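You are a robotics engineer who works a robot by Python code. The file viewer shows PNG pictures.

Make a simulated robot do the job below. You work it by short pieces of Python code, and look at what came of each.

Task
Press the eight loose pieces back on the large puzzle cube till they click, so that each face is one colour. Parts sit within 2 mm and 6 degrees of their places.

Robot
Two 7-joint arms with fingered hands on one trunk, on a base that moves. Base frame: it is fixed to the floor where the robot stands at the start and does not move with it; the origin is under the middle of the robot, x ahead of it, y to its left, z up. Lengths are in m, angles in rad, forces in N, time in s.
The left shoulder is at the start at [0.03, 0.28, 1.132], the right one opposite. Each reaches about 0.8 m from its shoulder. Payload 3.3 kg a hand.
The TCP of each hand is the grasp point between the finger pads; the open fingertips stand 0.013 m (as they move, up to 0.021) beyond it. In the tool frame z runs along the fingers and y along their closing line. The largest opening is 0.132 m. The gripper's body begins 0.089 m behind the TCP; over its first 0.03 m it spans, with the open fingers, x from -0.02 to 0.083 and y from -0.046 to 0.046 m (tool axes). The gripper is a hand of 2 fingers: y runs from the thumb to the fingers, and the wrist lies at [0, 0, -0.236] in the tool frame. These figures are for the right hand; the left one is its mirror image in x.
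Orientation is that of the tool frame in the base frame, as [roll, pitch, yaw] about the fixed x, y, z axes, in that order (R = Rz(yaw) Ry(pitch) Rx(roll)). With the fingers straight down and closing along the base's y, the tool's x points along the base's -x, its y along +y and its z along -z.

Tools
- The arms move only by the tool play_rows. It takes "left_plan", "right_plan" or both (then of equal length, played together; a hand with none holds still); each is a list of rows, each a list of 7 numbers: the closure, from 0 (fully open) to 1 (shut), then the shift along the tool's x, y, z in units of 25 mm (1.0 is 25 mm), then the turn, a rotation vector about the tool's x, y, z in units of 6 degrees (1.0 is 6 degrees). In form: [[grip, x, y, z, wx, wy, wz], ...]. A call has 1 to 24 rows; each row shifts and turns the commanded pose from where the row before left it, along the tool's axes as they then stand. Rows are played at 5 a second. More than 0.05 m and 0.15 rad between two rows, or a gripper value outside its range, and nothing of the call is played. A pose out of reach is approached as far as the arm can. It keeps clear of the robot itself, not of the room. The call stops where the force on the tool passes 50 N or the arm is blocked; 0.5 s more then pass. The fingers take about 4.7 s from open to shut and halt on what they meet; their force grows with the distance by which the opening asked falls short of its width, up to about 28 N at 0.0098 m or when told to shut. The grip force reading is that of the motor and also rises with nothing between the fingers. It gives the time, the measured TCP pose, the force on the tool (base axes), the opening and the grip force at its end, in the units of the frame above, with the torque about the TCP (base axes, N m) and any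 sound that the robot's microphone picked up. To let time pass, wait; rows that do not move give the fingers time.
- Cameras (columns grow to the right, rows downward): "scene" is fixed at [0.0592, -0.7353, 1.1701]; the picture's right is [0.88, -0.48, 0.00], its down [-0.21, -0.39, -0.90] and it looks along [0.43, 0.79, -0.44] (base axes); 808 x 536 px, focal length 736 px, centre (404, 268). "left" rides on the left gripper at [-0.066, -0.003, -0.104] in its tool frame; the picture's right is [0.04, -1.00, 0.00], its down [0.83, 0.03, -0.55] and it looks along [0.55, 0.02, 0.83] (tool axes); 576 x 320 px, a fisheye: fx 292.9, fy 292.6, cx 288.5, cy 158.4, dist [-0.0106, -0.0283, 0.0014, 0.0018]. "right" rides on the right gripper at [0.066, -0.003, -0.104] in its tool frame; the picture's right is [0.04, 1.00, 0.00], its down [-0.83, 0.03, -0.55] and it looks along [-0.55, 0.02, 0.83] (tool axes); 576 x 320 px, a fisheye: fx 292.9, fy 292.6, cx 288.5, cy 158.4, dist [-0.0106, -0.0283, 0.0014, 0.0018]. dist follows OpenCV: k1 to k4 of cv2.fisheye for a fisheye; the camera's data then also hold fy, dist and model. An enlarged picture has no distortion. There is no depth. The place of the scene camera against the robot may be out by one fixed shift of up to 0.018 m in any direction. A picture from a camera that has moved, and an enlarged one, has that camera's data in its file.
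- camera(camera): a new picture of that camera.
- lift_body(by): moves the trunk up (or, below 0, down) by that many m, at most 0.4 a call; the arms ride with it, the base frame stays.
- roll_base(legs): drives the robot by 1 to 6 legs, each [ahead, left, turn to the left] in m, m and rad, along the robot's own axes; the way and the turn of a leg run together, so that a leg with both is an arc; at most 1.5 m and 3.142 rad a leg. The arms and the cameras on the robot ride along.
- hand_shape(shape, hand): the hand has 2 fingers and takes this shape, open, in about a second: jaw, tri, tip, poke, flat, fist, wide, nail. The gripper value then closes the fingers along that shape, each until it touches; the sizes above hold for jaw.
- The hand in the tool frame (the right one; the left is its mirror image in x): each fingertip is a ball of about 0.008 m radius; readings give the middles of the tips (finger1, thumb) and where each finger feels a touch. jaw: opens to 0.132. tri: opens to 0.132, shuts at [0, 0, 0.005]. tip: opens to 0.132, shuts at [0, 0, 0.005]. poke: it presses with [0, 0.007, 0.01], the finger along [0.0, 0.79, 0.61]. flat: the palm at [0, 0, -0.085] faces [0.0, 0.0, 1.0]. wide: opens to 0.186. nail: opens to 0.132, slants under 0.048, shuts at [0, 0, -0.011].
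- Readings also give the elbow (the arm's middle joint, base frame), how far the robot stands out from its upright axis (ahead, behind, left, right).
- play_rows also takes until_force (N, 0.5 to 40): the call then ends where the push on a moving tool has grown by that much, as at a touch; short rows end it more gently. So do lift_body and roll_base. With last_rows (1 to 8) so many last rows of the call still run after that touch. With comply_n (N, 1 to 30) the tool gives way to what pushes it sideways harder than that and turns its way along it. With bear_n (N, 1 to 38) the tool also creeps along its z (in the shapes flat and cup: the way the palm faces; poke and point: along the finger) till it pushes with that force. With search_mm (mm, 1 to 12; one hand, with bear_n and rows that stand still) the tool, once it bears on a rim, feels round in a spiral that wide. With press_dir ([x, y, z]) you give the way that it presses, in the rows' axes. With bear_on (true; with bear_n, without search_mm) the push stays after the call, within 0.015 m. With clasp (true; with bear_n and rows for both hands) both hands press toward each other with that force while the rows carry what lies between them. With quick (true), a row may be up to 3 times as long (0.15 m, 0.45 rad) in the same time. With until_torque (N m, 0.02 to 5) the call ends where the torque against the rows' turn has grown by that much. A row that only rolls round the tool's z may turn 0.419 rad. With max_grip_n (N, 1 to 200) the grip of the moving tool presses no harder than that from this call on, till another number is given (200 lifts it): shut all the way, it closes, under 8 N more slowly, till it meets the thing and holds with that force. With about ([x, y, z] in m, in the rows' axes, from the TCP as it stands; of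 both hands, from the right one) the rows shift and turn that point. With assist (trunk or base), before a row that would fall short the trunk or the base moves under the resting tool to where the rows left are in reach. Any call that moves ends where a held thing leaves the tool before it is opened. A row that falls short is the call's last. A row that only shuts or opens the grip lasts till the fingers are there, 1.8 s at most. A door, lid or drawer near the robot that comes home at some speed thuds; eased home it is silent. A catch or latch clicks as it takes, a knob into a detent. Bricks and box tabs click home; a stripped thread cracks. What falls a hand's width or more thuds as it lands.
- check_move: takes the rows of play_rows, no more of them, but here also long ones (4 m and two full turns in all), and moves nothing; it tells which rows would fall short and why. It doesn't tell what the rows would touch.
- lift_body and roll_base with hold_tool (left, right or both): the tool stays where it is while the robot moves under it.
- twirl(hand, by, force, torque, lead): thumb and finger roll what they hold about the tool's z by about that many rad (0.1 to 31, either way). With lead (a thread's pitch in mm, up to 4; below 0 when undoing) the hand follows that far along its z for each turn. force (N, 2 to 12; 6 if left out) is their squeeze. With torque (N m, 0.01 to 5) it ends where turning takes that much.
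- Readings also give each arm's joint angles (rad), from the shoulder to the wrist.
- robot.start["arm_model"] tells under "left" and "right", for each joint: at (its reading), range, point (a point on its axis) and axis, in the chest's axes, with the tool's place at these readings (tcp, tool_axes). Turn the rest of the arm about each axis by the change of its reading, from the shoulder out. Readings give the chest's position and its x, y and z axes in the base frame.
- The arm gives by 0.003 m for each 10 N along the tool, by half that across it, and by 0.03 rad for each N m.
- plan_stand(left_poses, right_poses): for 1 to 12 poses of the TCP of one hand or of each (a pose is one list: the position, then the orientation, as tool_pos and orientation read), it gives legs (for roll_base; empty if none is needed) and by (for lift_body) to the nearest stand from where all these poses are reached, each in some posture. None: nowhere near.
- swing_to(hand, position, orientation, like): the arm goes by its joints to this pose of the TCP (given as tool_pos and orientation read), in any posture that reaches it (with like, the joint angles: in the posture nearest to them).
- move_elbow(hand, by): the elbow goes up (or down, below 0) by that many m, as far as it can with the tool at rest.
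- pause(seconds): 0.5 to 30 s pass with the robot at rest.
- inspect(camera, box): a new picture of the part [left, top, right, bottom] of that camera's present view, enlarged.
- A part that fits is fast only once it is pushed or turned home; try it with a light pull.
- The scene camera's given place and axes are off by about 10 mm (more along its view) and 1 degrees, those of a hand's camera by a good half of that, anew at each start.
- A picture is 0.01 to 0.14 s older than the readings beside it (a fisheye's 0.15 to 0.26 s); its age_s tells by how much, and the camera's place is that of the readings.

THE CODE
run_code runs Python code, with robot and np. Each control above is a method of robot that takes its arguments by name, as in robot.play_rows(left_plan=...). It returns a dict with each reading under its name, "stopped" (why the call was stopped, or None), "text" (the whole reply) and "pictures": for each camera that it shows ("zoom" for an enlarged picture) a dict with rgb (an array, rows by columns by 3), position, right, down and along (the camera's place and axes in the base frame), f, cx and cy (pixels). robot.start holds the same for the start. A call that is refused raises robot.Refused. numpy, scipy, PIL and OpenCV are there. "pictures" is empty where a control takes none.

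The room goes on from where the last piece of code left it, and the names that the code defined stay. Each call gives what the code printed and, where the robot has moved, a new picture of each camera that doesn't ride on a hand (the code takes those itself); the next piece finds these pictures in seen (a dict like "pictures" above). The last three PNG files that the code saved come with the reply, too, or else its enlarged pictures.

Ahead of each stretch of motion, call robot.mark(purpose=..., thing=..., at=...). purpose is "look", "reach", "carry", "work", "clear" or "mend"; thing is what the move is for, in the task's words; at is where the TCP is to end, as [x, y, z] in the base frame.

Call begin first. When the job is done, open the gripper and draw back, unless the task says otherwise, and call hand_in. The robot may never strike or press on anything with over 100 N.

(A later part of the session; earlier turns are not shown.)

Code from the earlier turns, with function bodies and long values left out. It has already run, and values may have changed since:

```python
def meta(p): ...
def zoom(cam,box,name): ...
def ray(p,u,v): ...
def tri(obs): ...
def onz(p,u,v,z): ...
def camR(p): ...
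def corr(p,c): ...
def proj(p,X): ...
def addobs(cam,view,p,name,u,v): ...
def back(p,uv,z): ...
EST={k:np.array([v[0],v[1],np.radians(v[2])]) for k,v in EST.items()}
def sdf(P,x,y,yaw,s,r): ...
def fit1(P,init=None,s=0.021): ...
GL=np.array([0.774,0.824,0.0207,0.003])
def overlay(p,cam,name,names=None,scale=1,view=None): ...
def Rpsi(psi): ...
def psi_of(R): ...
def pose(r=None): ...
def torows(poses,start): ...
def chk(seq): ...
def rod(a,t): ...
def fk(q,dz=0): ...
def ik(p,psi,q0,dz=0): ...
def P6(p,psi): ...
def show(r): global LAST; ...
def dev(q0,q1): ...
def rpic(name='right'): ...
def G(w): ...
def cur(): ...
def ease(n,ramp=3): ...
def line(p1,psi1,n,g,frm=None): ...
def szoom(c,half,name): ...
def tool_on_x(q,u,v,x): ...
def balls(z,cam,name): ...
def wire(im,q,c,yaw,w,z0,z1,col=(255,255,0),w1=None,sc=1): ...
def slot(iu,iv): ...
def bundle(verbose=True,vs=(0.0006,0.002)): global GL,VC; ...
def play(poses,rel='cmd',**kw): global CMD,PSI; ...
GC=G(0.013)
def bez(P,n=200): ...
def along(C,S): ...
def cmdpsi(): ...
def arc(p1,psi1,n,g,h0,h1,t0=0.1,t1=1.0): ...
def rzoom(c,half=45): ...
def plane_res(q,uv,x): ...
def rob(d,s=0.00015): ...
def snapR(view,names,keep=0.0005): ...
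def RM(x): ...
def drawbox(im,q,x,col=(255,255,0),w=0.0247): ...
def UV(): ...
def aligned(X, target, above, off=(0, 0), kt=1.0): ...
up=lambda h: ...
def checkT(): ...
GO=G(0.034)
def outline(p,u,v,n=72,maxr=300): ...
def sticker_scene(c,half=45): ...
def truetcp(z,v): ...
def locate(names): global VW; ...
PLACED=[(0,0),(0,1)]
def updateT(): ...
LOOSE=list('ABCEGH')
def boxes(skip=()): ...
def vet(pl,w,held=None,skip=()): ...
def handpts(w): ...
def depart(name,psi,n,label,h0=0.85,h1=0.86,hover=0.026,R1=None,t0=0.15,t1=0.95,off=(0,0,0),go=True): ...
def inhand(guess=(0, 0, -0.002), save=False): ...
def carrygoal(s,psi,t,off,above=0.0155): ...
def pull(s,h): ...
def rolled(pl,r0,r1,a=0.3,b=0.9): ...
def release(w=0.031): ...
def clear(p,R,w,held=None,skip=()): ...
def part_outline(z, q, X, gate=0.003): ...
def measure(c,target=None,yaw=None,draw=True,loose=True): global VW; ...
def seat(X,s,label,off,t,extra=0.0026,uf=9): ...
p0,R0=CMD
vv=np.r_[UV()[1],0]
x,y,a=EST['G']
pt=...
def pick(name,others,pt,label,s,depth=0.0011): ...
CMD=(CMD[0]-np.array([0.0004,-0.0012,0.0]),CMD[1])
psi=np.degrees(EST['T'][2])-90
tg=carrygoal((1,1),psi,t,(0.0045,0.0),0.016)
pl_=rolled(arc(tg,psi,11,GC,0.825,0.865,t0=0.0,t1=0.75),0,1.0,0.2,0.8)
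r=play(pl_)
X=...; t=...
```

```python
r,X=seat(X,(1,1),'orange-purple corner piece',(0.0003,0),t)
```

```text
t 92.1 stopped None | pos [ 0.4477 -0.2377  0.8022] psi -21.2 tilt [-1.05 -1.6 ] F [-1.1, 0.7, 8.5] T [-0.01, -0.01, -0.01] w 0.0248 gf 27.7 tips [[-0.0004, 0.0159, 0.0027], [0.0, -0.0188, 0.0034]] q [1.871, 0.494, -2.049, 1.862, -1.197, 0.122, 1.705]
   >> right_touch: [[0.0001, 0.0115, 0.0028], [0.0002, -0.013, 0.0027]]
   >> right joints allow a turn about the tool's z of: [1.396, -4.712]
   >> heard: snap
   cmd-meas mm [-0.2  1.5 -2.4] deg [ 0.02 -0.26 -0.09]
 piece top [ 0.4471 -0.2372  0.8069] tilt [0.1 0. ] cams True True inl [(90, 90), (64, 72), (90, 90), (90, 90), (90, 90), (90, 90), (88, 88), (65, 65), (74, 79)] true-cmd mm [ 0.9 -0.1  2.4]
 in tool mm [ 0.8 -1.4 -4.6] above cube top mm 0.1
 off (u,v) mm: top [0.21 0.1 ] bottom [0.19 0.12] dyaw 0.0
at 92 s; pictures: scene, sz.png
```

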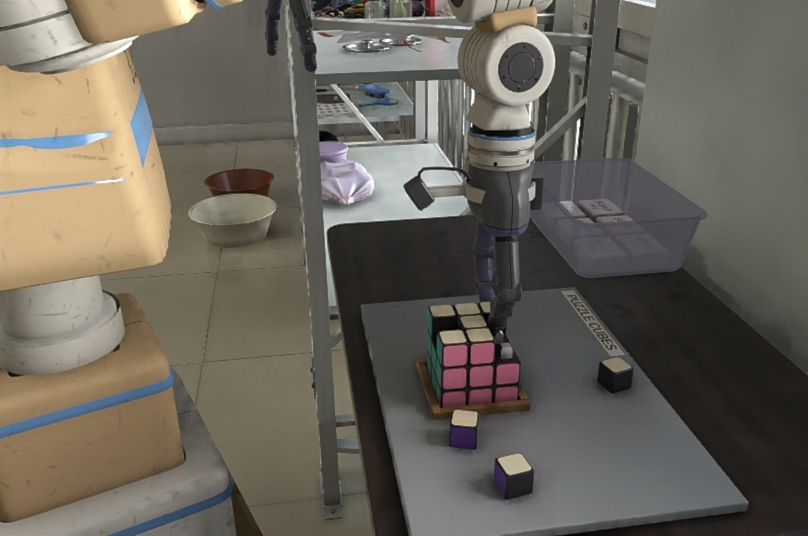

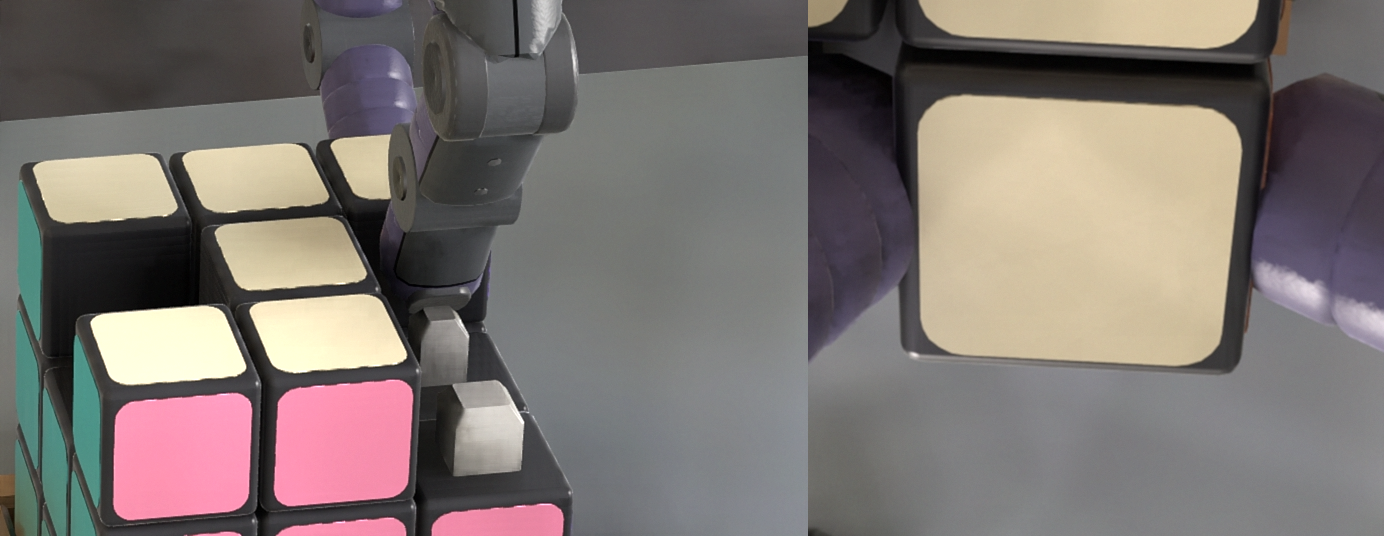

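```python
ok=pull((1,1),0.004)
if ok:
    PLACED.append((1,1))
    r=release(0.031)
    x,y,a=EST['A']
    pl_=arc([x,y,GL[0]+0.024],np.degrees(a)-90,15,GO,0.86,0.87,t0=0.3)
    pl_=[(G(0.031) if i<1 else g,p,a_) for i,(g,p,a_) in enumerate(pl_)];vet(pl_,0.034)
    if 'pop' not in r['text'] and min(clear(p,Rpsi(a_),0.034)[0] for g,p,a_ in pl_[2:])>0.006:
        robot.mark(purpose='reach',thing='pink-purple corner piece',at=[float(x),float(y),0.756])
        play(pl_)
        try: updateT()
        except Exception as ex: print('cube hidden')
        pt=locate(list('AB'))
rpic()
```

```text
t 92.9 stopped None | pos [ 0.4477 -0.2374  0.8039] psi -21.2 tilt [-1.16 -1.55] F [1.4, 0.5, -0.5] T [0.01, 0.03, -0.01] w 0.0248 gf 28.1 tips [[-0.0004, 0.0159, 0.0027], [0.0, -0.0188, 0.0034]] q [1.874, 0.496, -2.046, 1.869, -1.201, 0.124, 1.709]
   >> right_mean force: [0.28, 0.66, -0.16]
   >> right_touch: [[-0.001, 0.0118, 0.0031], [-0.0005, -0.0129, 0.0033]]
   >> right joints allow a turn about the tool's z of: [1.222, -4.712]
   cmd-meas mm [-0.2  1.2 -0.1] deg [-0.02 -0.37 -0.09]
 piece top [ 0.4471 -0.2373  0.8069] tilt [0.3 0.2] cams True True inl [(90, 90), (65, 74), (90, 90), (90, 90), (90, 90), (90, 90), (87, 90), (66, 66), (77, 85)] true-cmd mm [ 0.7  0.1 -1.2]
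 in tool mm [ 0.6 -1.6 -4.2] above cube top mm 0.1
 off (u,v) mm: top [0.2  0.03] bottom [0.06 0.11] dyaw 0.2
t 93.7 stopped None | pos [ 0.4477 -0.2373  0.8044] psi -21.2 tilt [-1.16 -1.55] F [0.3, 0.9, -0.2] T [-0.02, 0.0, 0.0] w 0.0282 gf 0.0 tips [[-0.0003, 0.0183, 0.0038], [-0.0003, -0.0206, 0.0043]] q [1.876, 0.496, -2.046, 1.869, -1.201, 0.126, 1.709]
   >> right_mean force: [-0.08, 0.4, 0.54]
   >> right_touch: [-, [0.0, -0.0183, 0.0073]]
   >> right joints allow a turn about the tool's z of: [1.222, -4.712]
   cmd-meas mm [-0.2  1.1 -0.6] deg [-0.02 -0.37 -0.09]
[(1, 'peg(1, 0)'), (5, 'p(1, 1)'), (18, 'p(1, 1)'), (29, 'p(1, 1)'), (34, 'p(1, 1)'), (35, 'p(0, 0)'), (33, 'p(0, -1)'), (30, 'p(0, -1)'), (34, 'p(0, -1)'), (42, 'p(0, -1)'), (47, 'p(0, -1)'), (40, 'A'), (26, 'A'), (18, 'A'), (15, 'A')]
 max step 19.9670928205385 mm 1.7660598774879528 deg
t 97.6 stopped None | pos [ 0.3652 -0.3853  0.7813] psi -11.3 tilt [-0.25  0.2 ] F [0.0, 0.1, -0.3] T [0.03, -0.02, 0.01] w 0.0345 gf 0.1 tips [[-0.0002, 0.0247, 0.0046], [0.0002, -0.025, 0.0039]] q [1.953, 1.115, -2.22, 2.176, -1.201, -0.07, 1.196]
   >> right joints allow a turn about the tool's z of: [1.745, -4.189]
   cmd-meas mm [-1.2 -1.4 -0.4] deg [-0.2  -0.25  0.23]
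cube hidden
 located by ['A', 'B'] true [ 0.3635 -0.3882  0.7802] true-read [-1.7 -2.9 -1.1] true-cmd [-0.5 -1.5 -0.7]
at 98 s; pictures: scene, sz.png, tmp.png, right.png
```

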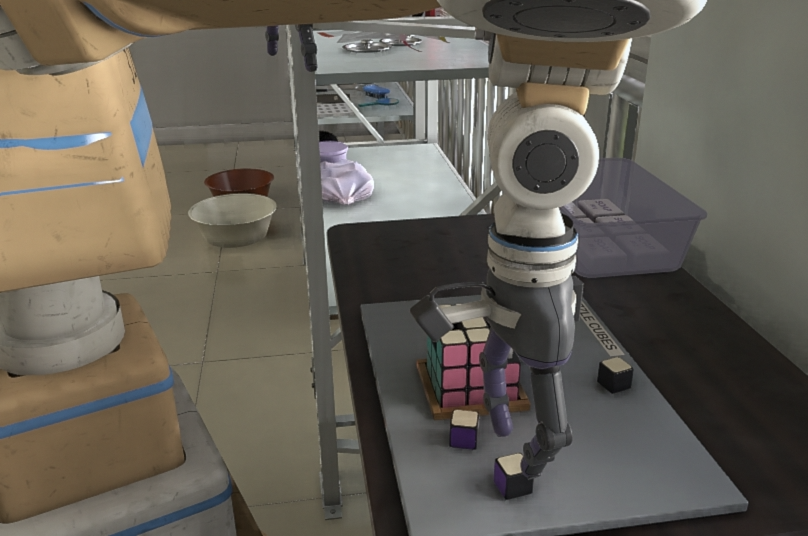

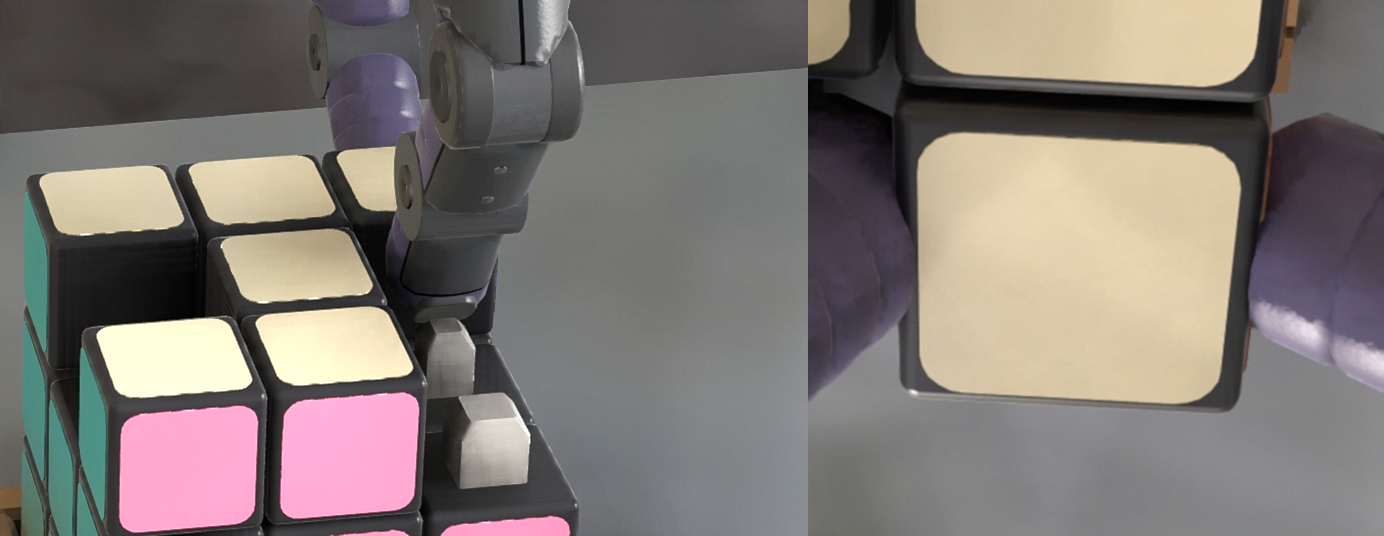

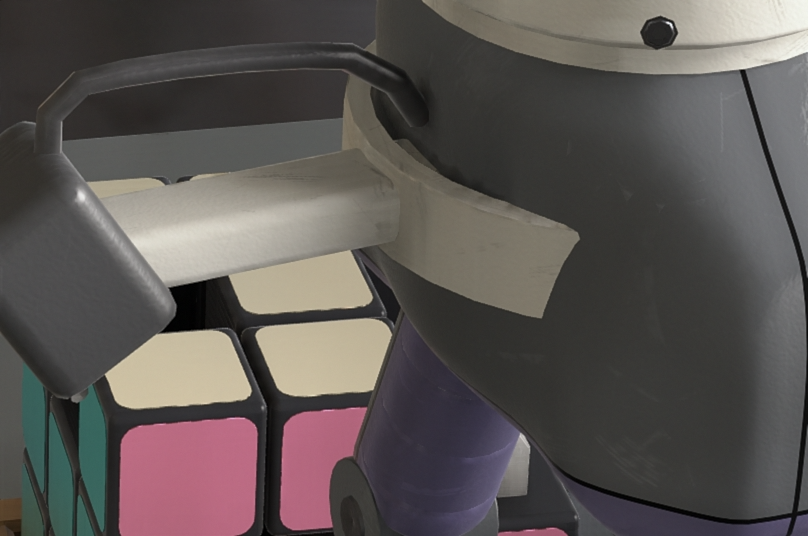

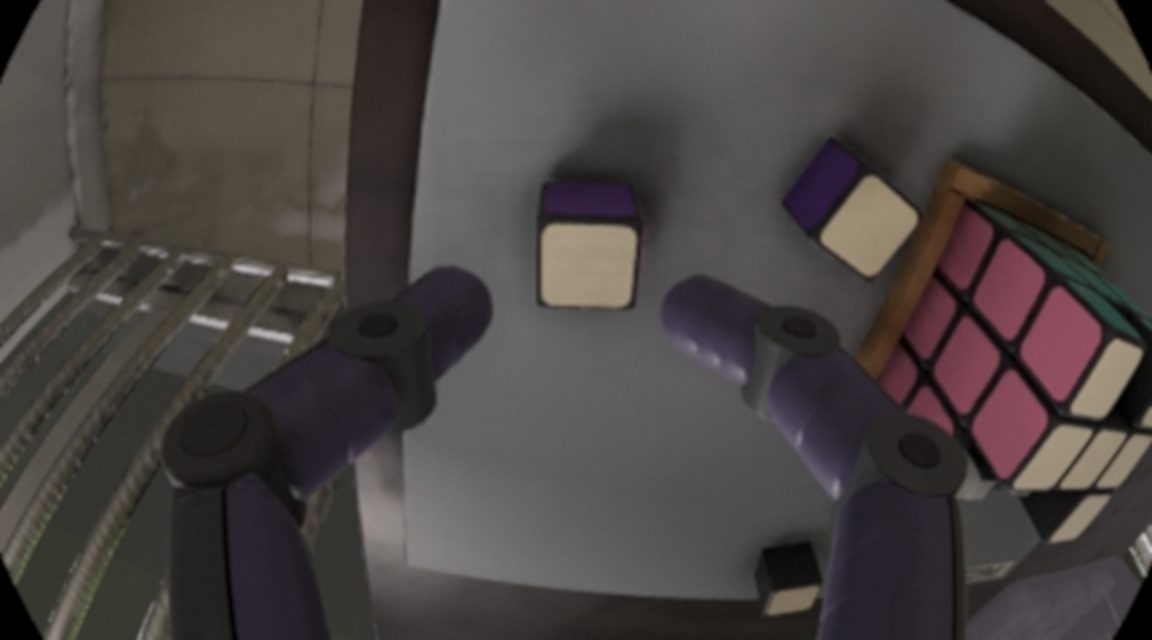

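```python
t=pick('A',['B'],pt,'pink-purple corner piece',(1,-1))
psi=np.degrees(EST['T'][2])+90
tg=carrygoal((1,-1),psi,t,(0.005,-0.001),0.016)
pl_=rolled(arc(tg,psi,23,GC,0.83,0.865,t0=0.0,t1=0.96),0,1.0,0.2,0.8);vet(pl_,0.022,t)
```

```text
[(24, 'B'), (20, 'B'), (16, 'B'), (10, 'B'), (8, 'B')]
 max step 6.763862465992646 mm 0.0 deg
t 99.0 stopped None | pos [ 0.3657 -0.3853  0.7577] psi -11.3 tilt [-0.31  0.21] F [-0.1, 0.3, 0.2] T [0.01, 0.01, -0.01] w 0.0345 gf 0.1 tips [[-0.0002, 0.0247, 0.0046], [0.0002, -0.025, 0.0039]] q [1.812, 1.107, -2.159, 2.119, -1.169, -0.133, 1.154]
   >> right joints allow a turn about the tool's z of: [1.745, -4.189]
   cmd-meas mm [-1.1  0.  -1. ] deg [-0.21 -0.31  0.23]
 located by ['A', 'B'] true [ 0.3649 -0.385   0.7564] true-read [-0.8  0.3 -1.3] true-cmd [ 0.3  0.3 -0.4]
 left to go mm [-0.8 -1.7 -0.6]
 in hand mm [ 0.1 -1.9  0.1] tilt(tool x,y) [ 0.1 -0.2] yaw 0.2 72
t 100.0 stopped None | pos [ 0.364  -0.3875  0.755 ] psi -11.3 tilt [-0.25  0.2 ] F [0.3, -0.9, 0.9] T [0.0, 0.0, -0.02] w 0.0248 gf 27.8 tips [[-0.0006, 0.017, 0.0029], [-0.0001, -0.0174, 0.0026]] q [1.808, 1.114, -2.161, 2.119, -1.166, -0.138, 1.145]
   >> right_touch: [[-0.0002, 0.0111, 0.0031], [0.0, -0.0126, 0.0033]]
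   >> right joints allow a turn about the tool's z of: [1.745, -4.189]
   cmd-meas mm [-0.3  0.5  1.1] deg [-0.2  -0.25  0.23]
 in hand mm [-0.1 -1.6 -3. ] tilt(tool x,y) [-1.7 -0.4] yaw -0.5 72
t 101.0 stopped None | pos [ 0.3655 -0.3872  0.7666] psi -11.3 tilt [-0.23  0.31] F [-0.5, -0.3, -0.1] T [0.0, 0.0, 0.0] w 0.0245 gf 28.3 tips [[-0.0006, 0.017, 0.0029], [-0.0001, -0.0174, 0.0026]] q [1.843, 1.126, -2.145, 2.14, -1.203, -0.112, 1.161]
   >> right_touch: [[0.0004, 0.0119, 0.0042], [0.0004, -0.0115, 0.0034]]
   >> right joints allow a turn about the tool's z of: [1.745, -4.189]
   cmd-meas mm [-1.8  0.2  1.5] deg [-0.31 -0.23  0.23]
 in hand mm [ 0.  -1.5 -3. ] tilt(tool x,y) [-1.5 -0.4] yaw -0.5 72
[(23, 'B'), (26, 'B'), (32, 'B'), (38, 'B'), (43, 'B'), (45, 'B'), (48, 'B'), (51, 'B'), (53, 'B'), (56, 'B'), (57, 'p(0, -1)'), (48, 'p(0, -1)'), (40, 'p(0, -1)'), (31, 'p(0, -1)'), (24, 'p(0, -1)'), (18, 'p(0, -1)'), (15, 'p(0, -1)'), (12, 'p(0, -1)'), (9, 'p(0, -1)'), (5, 'p(0, -1)'), (5, 'p(0, -1)'), (6, 'p(0, -1)'), (4, 'peg(1, -1)')]
 max step 8.900874370536055 mm 8.191222797410418 deg
at 101 s; pictures: scene, ih.png
```

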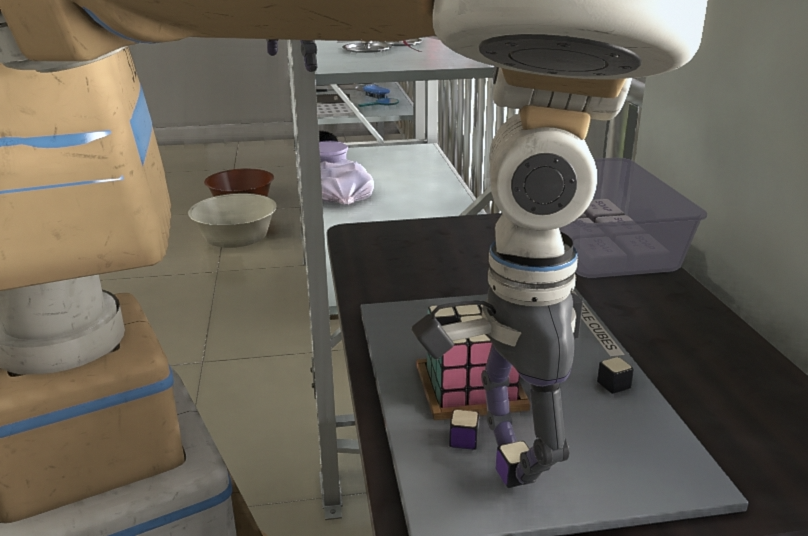

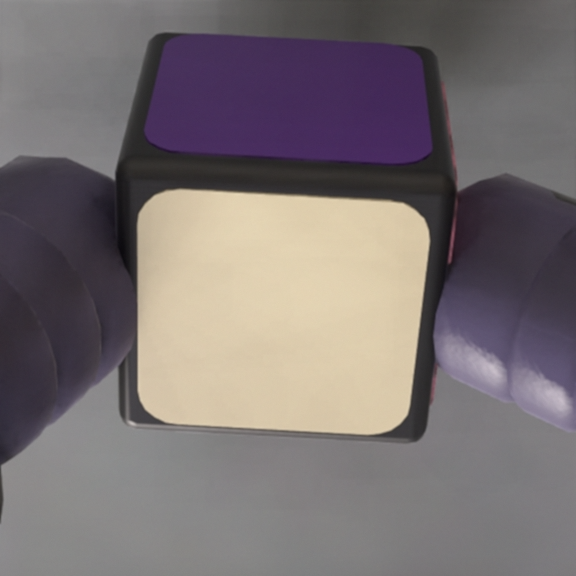

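```python
r=play(pl_);PSI=psi
if not r['stopped']:
    updateT();t=inhand(t);VW=np.zeros(3);X=measure(c=pose()[0]+pose()[1].apply(t),target=(1,-1))
rpic()
```

```text
t 105.8 stopped None | pos [ 0.4347 -0.2871  0.8187] psi -201.4 tilt [0.19 0.95] F [-0.8, 0.2, -0.4] T [-0.04, 0.0, 0.01] w 0.0245 gf 27.5 tips [[-0.0006, 0.017, 0.0029], [-0.0001, -0.0174, 0.0026]] q [1.97, 0.712, -2.11, 2.009, -1.169, 0.113, -1.518]
   >> right_touch: [[0.0004, 0.0128, 0.0048], [0.0004, -0.0121, 0.0021]]
   >> right joints allow a turn about the tool's z of: [4.538, -1.571]
   cmd-meas mm [-2.1 -0.9  1. ] deg [-0.02 -0.18  0.16]
 cube moved mm [-0.12 -0.2 ] deg -0.02 n 3 res 1.2
 in hand mm [ 0.  -1.5 -3.2] tilt(tool x,y) [-0.5 -1.2] yaw -0.5 72
 piece top [ 0.4332 -0.2876  0.8233] tilt [-0.6  0.5] cams True True inl [(90, 90), (58, 67), (55, 60), (55, 64), (90, 90), (58, 60), (78, 79)] true-cmd mm [-0.4 -0.7 -0.4]
 in tool mm [ 0.5 -1.5 -4. ] above cube top mm 16.6
 off (u,v) mm: top [ 5.45 -1.68] bottom [ 5.36 -1.99] dyaw -0.3
at 106 s; pictures: scene, tmp.png, sz.png, right.png
```

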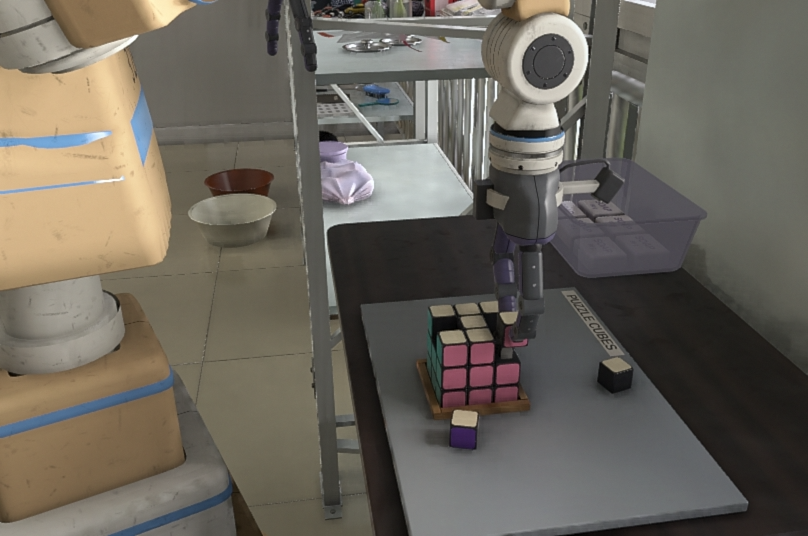

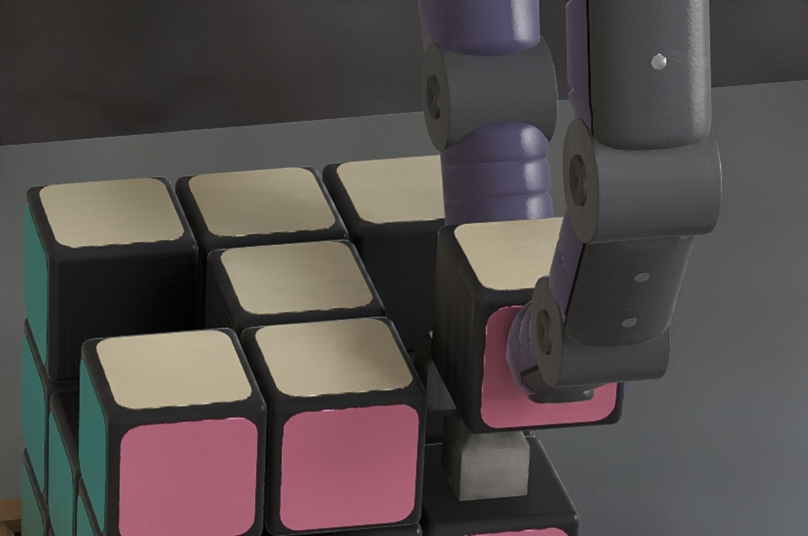

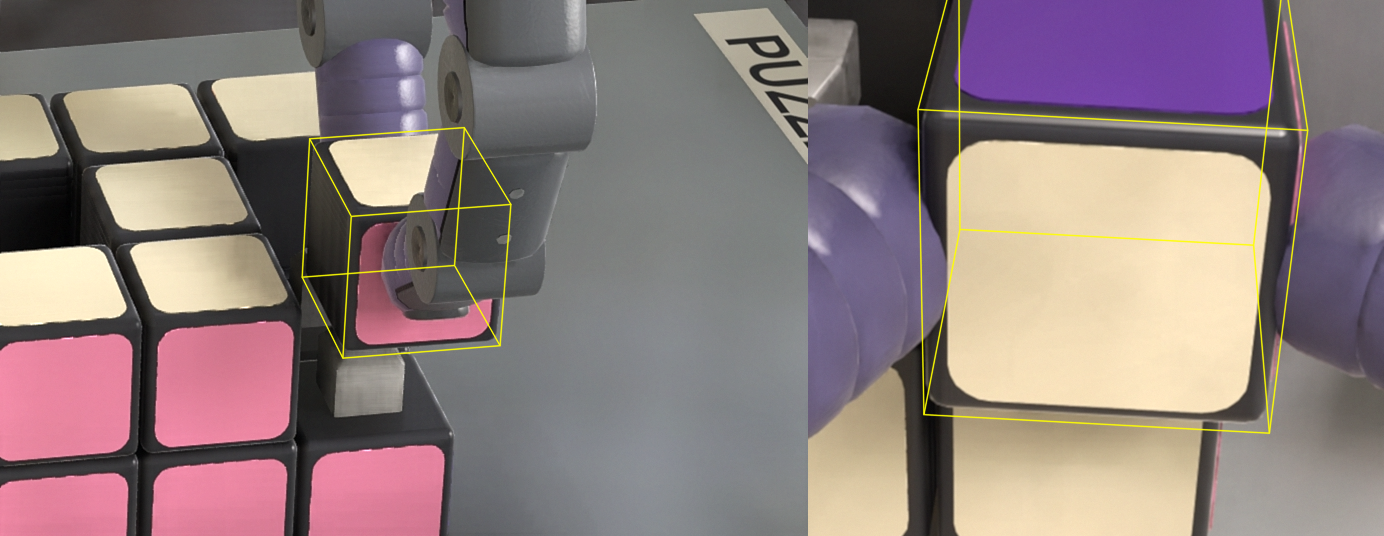

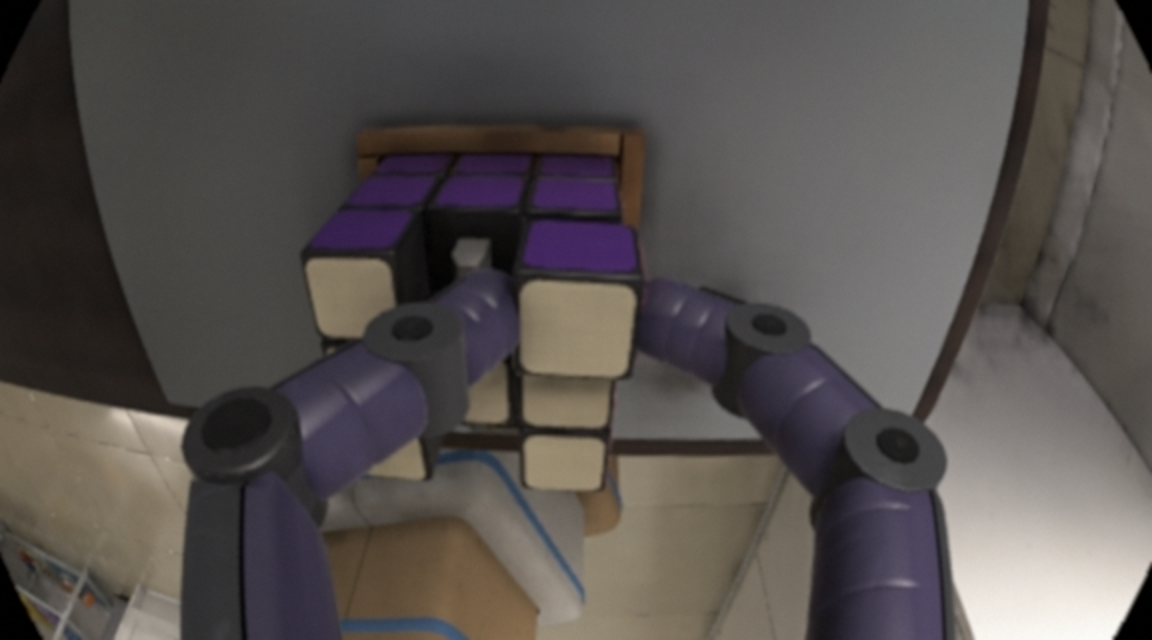

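```python
r,X=seat(X,(1,-1),'pink-purple corner piece',(0.0003,0),t)
if 'snap' in r['text'] and not r['stopped']:
    ok=pull((1,-1),0.0046);print(ok)
```

```text
t 108.0 stopped None | pos [ 0.4286 -0.2834  0.8037] psi -201.1 tilt [0.37 1.43] F [-1.4, -1.0, 8.0] T [0.03, 0.02, 0.06] w 0.0249 gf 27.9 tips [[-0.0006, 0.017, 0.0029], [-0.0001, -0.0174, 0.0026]] q [1.922, 0.714, -2.117, 2.016, -1.138, 0.061, -1.522]
   >> right_touch: [[0.0001, 0.0126, 0.0032], [-0.0002, -0.0122, 0.0032]]
   >> right joints allow a turn about the tool's z of: [4.538, -1.571]
   >> heard: snap
   cmd-meas mm [-0.2 -1.1 -3.1] deg [-0.08 -0.32  0.15]
 piece top [ 0.4288 -0.2843  0.807 ] tilt [-0.2 -0.4] cams True True inl [(90, 90), (58, 77), (51, 70), (90, 90), (90, 90), (64, 68), (65, 80)] true-cmd mm [-0.9 -0.5  2.3]
 in tool mm [ 0.9 -1.2 -4.2] above cube top mm 0.3
 off (u,v) mm: top [ 0.2  -0.19] bottom [ 0.4  -0.23] dyaw -0.1
t 108.9 stopped None | pos [ 0.4288 -0.2833  0.8045] psi -201.1 tilt [0.31 1.45] F [-0.9, -0.3, -1.3] T [-0.02, -0.02, 0.03] w 0.0249 gf 28.1 tips [[-0.0006, 0.017, 0.0029], [-0.0001, -0.0174, 0.0026]] q [1.925, 0.716, -2.115, 2.019, -1.143, 0.065, -1.52]
   >> right_mean force: [-0.17, 0.17, -1.06]
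   >> right_touch: [[-0.0003, 0.0117, 0.0045], [-0.0006, -0.0125, 0.0035]]
   >> right joints allow a turn about the tool's z of: [4.538, -1.571]
   cmd-meas mm [-0.4 -1.2  0.7] deg [-0.1  -0.37  0.15]
 piece top [ 0.4287 -0.2843  0.807 ] tilt [-0.2 -0.3] cams True True inl [(90, 90), (64, 76), (41, 67), (90, 90), (90, 90), (63, 71), (68, 77)] true-cmd mm [-0.9 -0.6 -2.1]
 in tool mm [ 0.9 -1.3 -3.9] above cube top mm 0.2
 off (u,v) mm: top [ 0.12 -0.21] bottom [ 0.27 -0.25] dyaw 0.1
True
at 109 s; pictures: scene, sz.png
```

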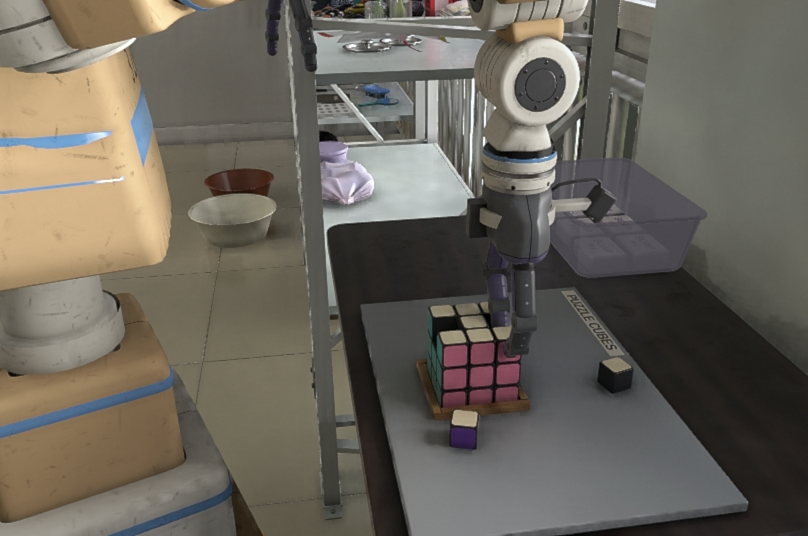

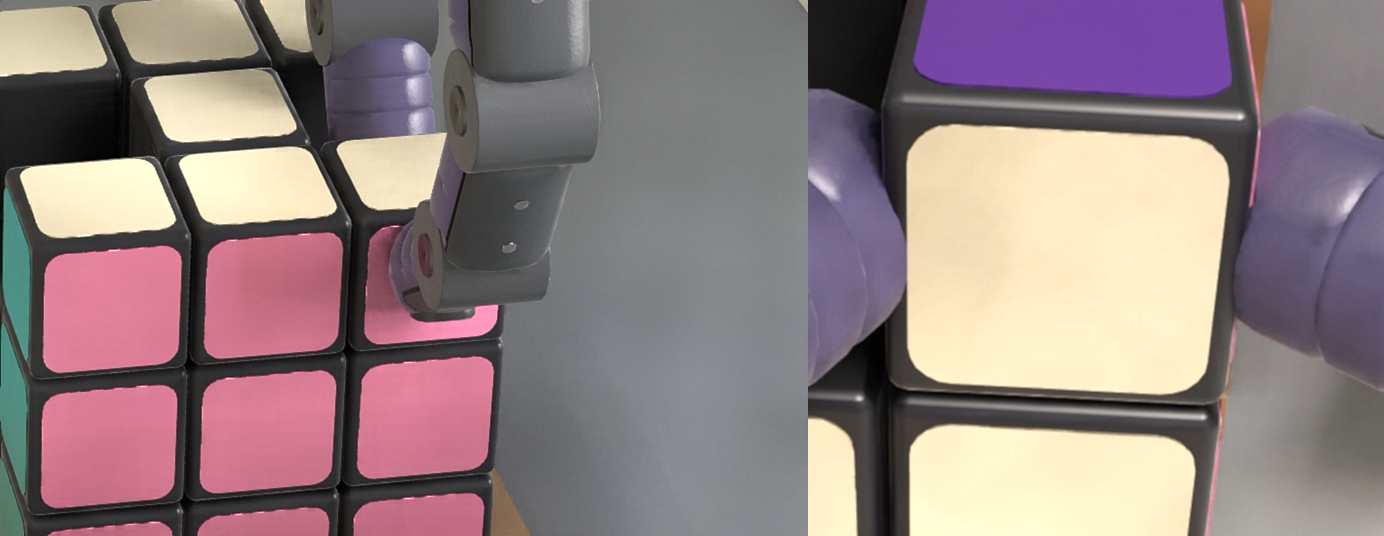

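```python
PLACED.append((1,-1))
r=release(0.031)
x,y,a=EST['E']
pl_=arc([x,y,GL[0]+0.024],np.degrees(a)+90,12,GO,0.845,0.845,t0=0.3)
pl_=[(G(0.031) if i<1 else g,p,a_) for i,(g,p,a_) in enumerate(pl_)];vet(pl_,0.034)
if 'pop' not in r['text']:
    robot.mark(purpose='reach',thing='teal edge piece',at=[float(x),float(y),0.756])
    play(pl_);updateT();pt=locate(list('EBT'))
rpic();szoom(np.r_[slot(0,0),0.79],50,'sz')
```

```text
t 109.7 stopped None | pos [ 0.4292 -0.284   0.8046] psi -201.1 tilt [0.37 1.43] F [-1.0, -0.6, 1.0] T [-0.02, 0.03, -0.01] w 0.0285 gf 0.0 tips [[0.0003, 0.0202, 0.0045], [0.0002, -0.0207, 0.0031]] q [1.927, 0.716, -2.114, 2.018, -1.143, 0.066, -1.52]
   >> right_mean force: [-0.49, -0.32, -0.51]
   >> right_touch: [-, [0.0007, -0.0193, 0.0084]]
   >> right joints allow a turn about the tool's z of: [4.538, -1.571]
   cmd-meas mm [-0.8 -0.5  0.6] deg [-0.08 -0.32  0.15]
[(2, 'peg(1, 0)'), (6, 'p(1, -1)'), (17, 'p(1, -1)'), (24, 'p(1, -1)'), (33, 'p(1, 1)'), (45, 'p(1, 1)'), (58, 'p(1, 1)'), (51, 'E'), (38, 'E'), (26, 'E'), (17, 'E'), (15, 'E')]
 max step 18.40195420087216 mm 2.3232797379312773 deg
t 112.4 stopped None | pos [ 0.5385 -0.3202  0.7815] psi -185.3 tilt [-0.52 -0.04] F [0.1, -0.3, -0.5] T [0.01, 0.01, -0.05] w 0.0344 gf 0.1 tips [[0.0001, 0.0244, 0.0052], [-0.0001, -0.0259, 0.0045]] q [1.808, 0.504, -2.194, 1.323, -1.094, 0.29, -2.215]
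   >> right joints allow a turn about the tool's z of: [5.411, -0.873]
   cmd-meas mm [-0.4 -0.5 -0.6] deg [ 0.04 -0.52 -0.01]
 cube moved mm [ 0.09 -0.29] deg 0.21 n 5 res 2.2
 located by ['E'] true [ 0.538  -0.3227  0.7817] true-read [-0.5 -2.5  0.2] true-cmd [-0.1 -2.   0.8]
at 112 s; pictures: scene, tmp.png, right.png, sz.png
```

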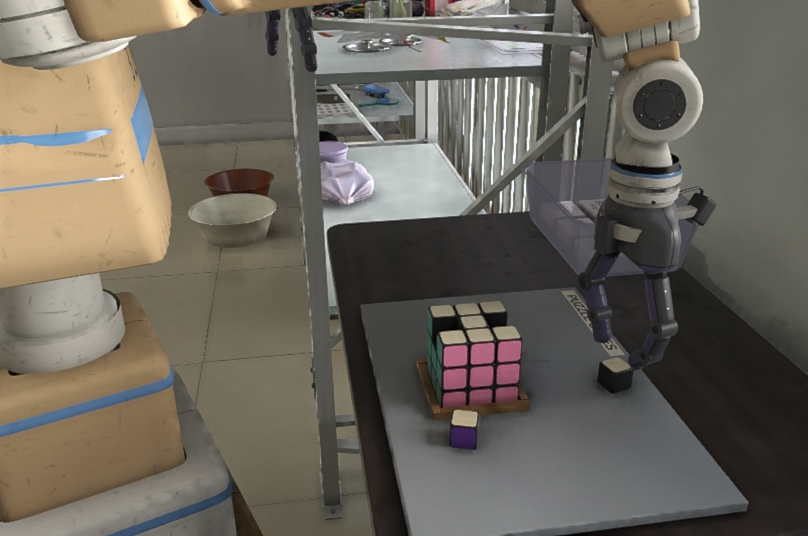

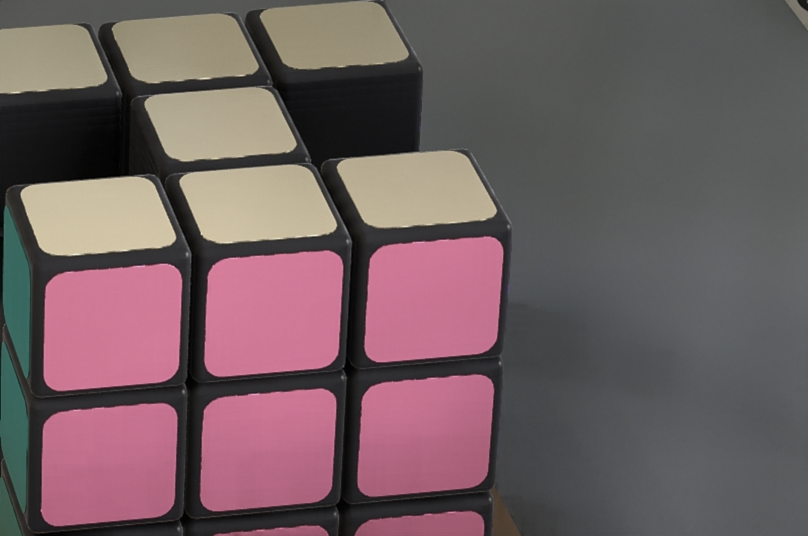

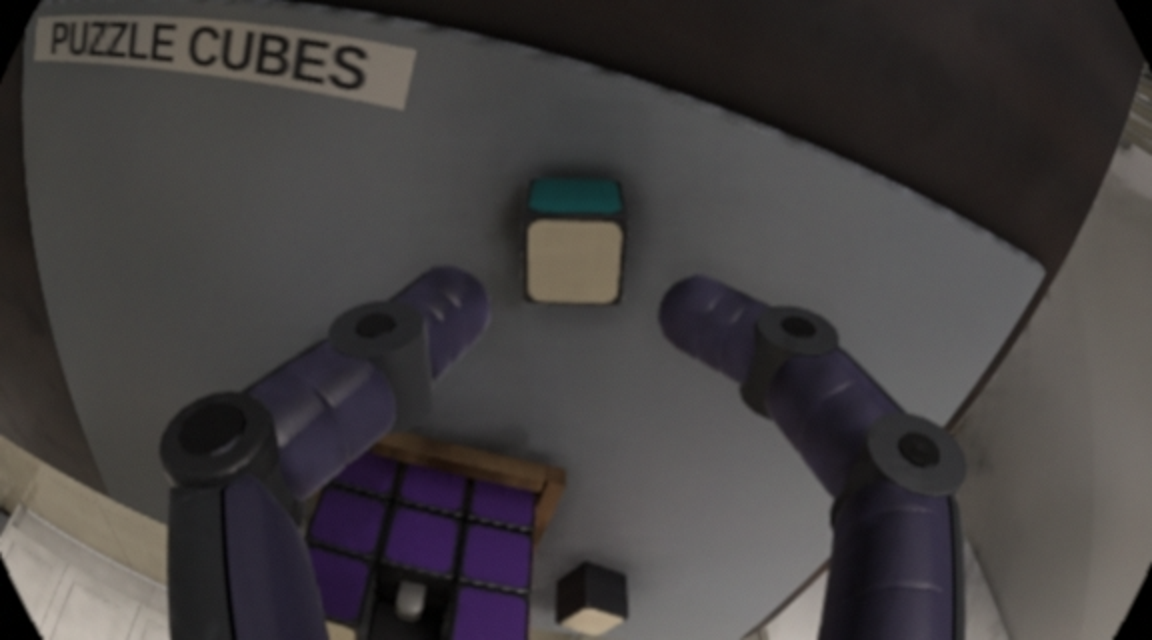

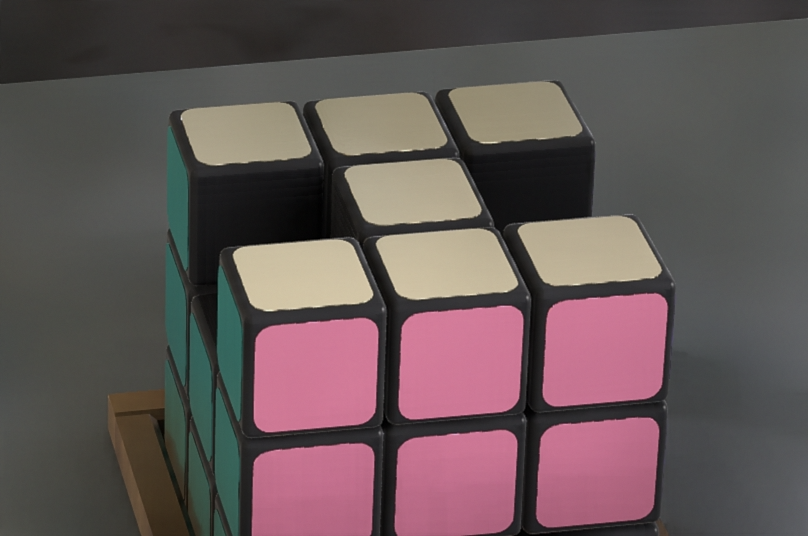

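```python
t=pick('E',[],pt,'teal edge piece',(-1,0))
psi=np.degrees(EST['T'][2])-90
tg=carrygoal((-1,0),psi,t,(-0.0005,0),0.029)
p0=CMD[0];a0=cmdpsi();n=24
C=bez([p0,[p0[0],p0[1],0.83],[p0[0],p0[1],0.84],[.44,-.26,.86],[tg[0],tg[1],0.855],tg]);P=along(C,ease(n))
w=np.ones(n);w[0]=.6;w[-1]=.5;A=np.cumsum(w)/w.sum()
pl_=rolled([(GC,P[i],a0+(psi-a0)*A[i]) for i in range(n)],0,1.5,0.2,0.8);vet(pl_,0.022,t)
print(robot.check_move(right_plan=torows(pl_,CMD))['text'])
```

```text
[(76, 'p(1, 1)'), (75, 'p(1, 1)'), (75, 'p(1, 1)'), (74, 'p(1, 1)'), (74, 'p(1, 1)')]
 max step 7.1752128171816185 mm 0.0 deg
t 114.5 stopped None | pos [ 0.5396 -0.3192  0.7555] psi -185.3 tilt [-0.46 -0.05] F [-0.1, 0.5, 0.0] T [-0.01, -0.03, 0.0] w 0.0344 gf 0.1 tips [[0.0001, 0.0244, 0.0052], [-0.0001, -0.0259, 0.0045]] q [1.745, 0.487, -2.203, 1.283, -1.051, 0.265, -2.218]
   >> right joints allow a turn about the tool's z of: [5.411, -0.873]
   cmd-meas mm [-1.4  0.4 -0.2] deg [ 0.05 -0.46 -0.01]
 located by ['E'] true [ 0.5389 -0.3196  0.7543] true-read [-0.7 -0.4 -1.2] true-cmd [ 0.7 -0.8 -0.9]
 left to go mm [-0.8 -1.1  1.4]
 in hand mm [-0.7  1.2 -2.4] tilt(tool x,y) [ 0.2 -0.4] yaw 0.1 72
t 115.7 stopped None | pos [ 0.5388 -0.3192  0.756 ] psi -185.3 tilt [-0.46 -0.05] F [-0.5, 0.8, 0.3] T [0.03, 0.02, 0.0] w 0.0233 gf 28.2 tips [[0.0003, 0.0171, 0.0042], [-0.0002, -0.017, 0.0027]] q [1.749, 0.494, -2.203, 1.29, -1.051, 0.264, -2.22]
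   >> right_touch: [[0.0004, 0.0122, 0.0038], [0.0014, -0.0126, 0.0028]]
   >> right joints allow a turn about the tool's z of: [5.411, -0.873]
   cmd-meas mm [-1.4 -0.7  0.7] deg [ 0.05 -0.46 -0.01]
 in hand mm [-0.2 -1.3 -1.8] tilt(tool x,y) [ 0.5 -0.4] yaw 0.0 72
t 116.7 stopped None | pos [ 0.5377 -0.3207  0.7674] psi -185.3 tilt [-0.46 -0.05] F [-0.5, -0.5, 0.3] T [0.01, -0.02, -0.05] w 0.0231 gf 28.4 tips [[0.0003, 0.0171, 0.0042], [-0.0002, -0.017, 0.0027]] q [1.778, 0.503, -2.196, 1.311, -1.073, 0.272, -2.217]
   >> right_touch: [[-0.0002, 0.0122, 0.004], [0.0, -0.012, 0.0026]]
   >> right joints allow a turn about the tool's z of: [5.411, -0.873]
   cmd-meas mm [-0.3  0.8  1.3] deg [ 0.05 -0.46 -0.01]
 in hand mm [-0.2 -1.2 -2.1] tilt(tool x,y) [ 1.2 -0.4] yaw 0.1 72
[(78, 'tray'), (80, 'tray'), (81, 'tray'), (82, 'tray'), (74, 'p(1, -1)'), (66, 'p(1, -1)'), (58, 'p(1, -1)'), (50, 'p(1, -1)'), (45, 'p(1, -1)'), (41, 'p(1, -1)'), (36, 'p(1, -1)'), (31, 'p(1, -1)'), (25, 'p(1, -1)'), (19, 'p(1, -1)'), (19, 'p(1, -1)'), (20, 'p(1, 1)'), (20, 'p(0, 0)'), (20, 'p(0, 0)'), (20, 'p(0, 0)'), (18, 'p(0, 0)'), (15, 'p(-1, 1)'), (10, 'p(-1, 1)'), (6, 'p(-1, 1)'), (4, 'p(0, 0)')]
 max step 10.511262708295062 mm 8.474298667177775 deg
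every row is in reach
right fingertips at the last pose, as now bent (base frame): [[0.397, -0.226, 0.829], [0.385, -0.258, 0.831]]
at 117 s; pictures: scene, ih.png
```

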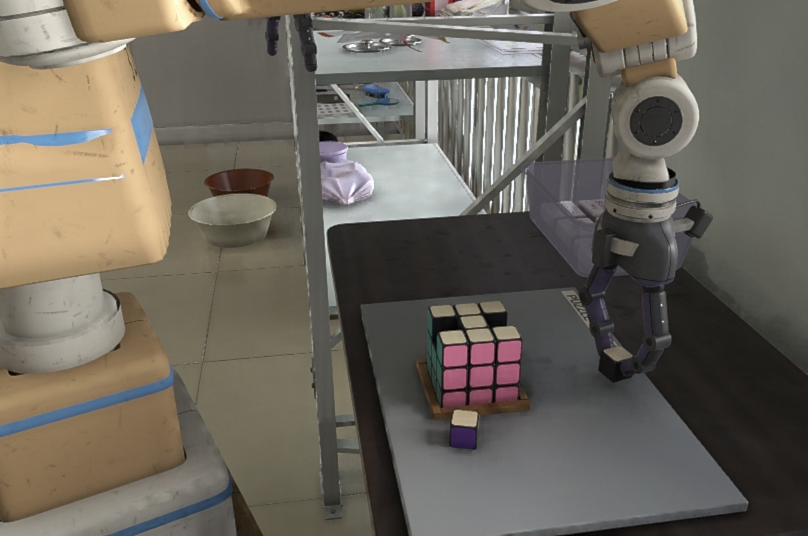

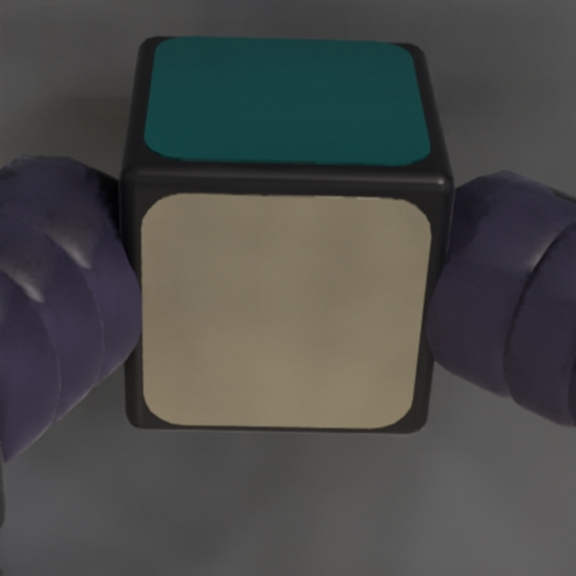

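```python
show(robot.pause(seconds=1.0));t2=inhand(t,True)
```

```text
t 117.7 stopped None | pos [ 0.5377 -0.3206  0.7674] psi -185.3 tilt [-0.46 -0.05] F [0.8, -0.5, 0.1] T [-0.01, 0.0, -0.01] w 0.0231 gf 28.5 tips [[0.0003, 0.0171, 0.0042], [-0.0002, -0.017, 0.0027]] q [1.778, 0.501, -2.196, 1.311, -1.073, 0.274, -2.217]
   >> right_mean force: [-0.08, 0.01, -0.12]
   >> right_touch: [[0.0002, 0.0122, 0.0037], [-0.0003, -0.0121, 0.0032]]
 in hand mm [-0.2 -1.2 -2.1] tilt(tool x,y) [ 1.2 -0.4] yaw 0.1 72
at 118 s; pictures: scene, ih.png
```

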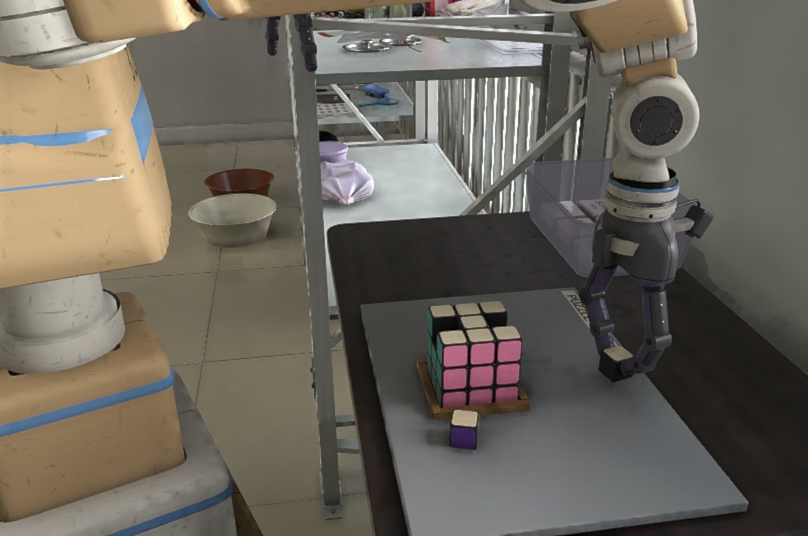

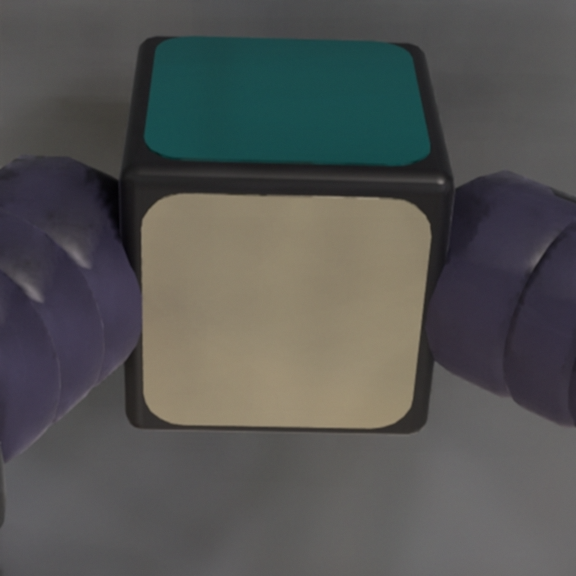

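```python
pl_=rolled([(GC,P[i],a0+(psi-a0)*A[i]) for i in range(n)],0,-1.1,0.2,0.8)
r=play(pl_);PSI=psi
if not r['stopped']:
    t=inhand(t);VW=np.zeros(3);X=measure(c=pose()[0]+pose()[1].apply(t),target=(-1,0));X=measure(c=X[:3],target=(-1,0))
rpic()
```

```text
t 122.9 stopped None | pos [ 0.3915 -0.2428  0.8344] psi -21.1 tilt [0.2 1. ] F [0.3, 0.3, -0.1] T [-0.02, -0.01, 0.0] w 0.0232 gf 27.6 tips [[0.0003, 0.0171, 0.0042], [-0.0002, -0.017, 0.0027]] q [1.948, 0.642, -1.974, 2.213, -1.237, 0.087, 1.902]
   >> right_touch: [[0.0001, 0.0128, 0.005], [0.0007, -0.0109, 0.003]]
   >> right joints allow a turn about the tool's z of: [1.047, -4.887]
   cmd-meas mm [-0.5  1.1 -0.7] deg [ 0.02 -0.19  0.04]
 in hand mm [-0.3 -1.2 -1.9] tilt(tool x,y) [0.5 0.1] yaw -0.0 72
 piece top [ 0.3916 -0.242   0.8357] tilt [0.  0.5] cams True True inl [(87, 89), (59, 72), (4, 28), (19, 55), (34, 34), (70, 71), (50, 62), (90, 90), (50, 60), (90, 90)] true-cmd mm [ 1.2  0.8 -0.5]
 in tool mm [ 0.2 -1.2 -2.6] above cube top mm 28.9
 off (u,v) mm: top [-0.01  1.11] bottom [-0.24  1.05] dyaw 1.0
 piece top [ 0.3916 -0.242   0.8358] tilt [-0.   0.5] cams True True inl [(85, 89), (63, 72), (26, 33), (70, 71), (45, 54), (90, 90), (41, 48), (42, 42)] true-cmd mm [ 1.2  0.7 -0.5]
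 in tool mm [ 0.2 -1.2 -2.6] above cube top mm 29.0
 off (u,v) mm: top [-0.02  1.08] bottom [-0.24  0.99] dyaw 1.0
at 123 s; pictures: scene, sz.png, right.png
```

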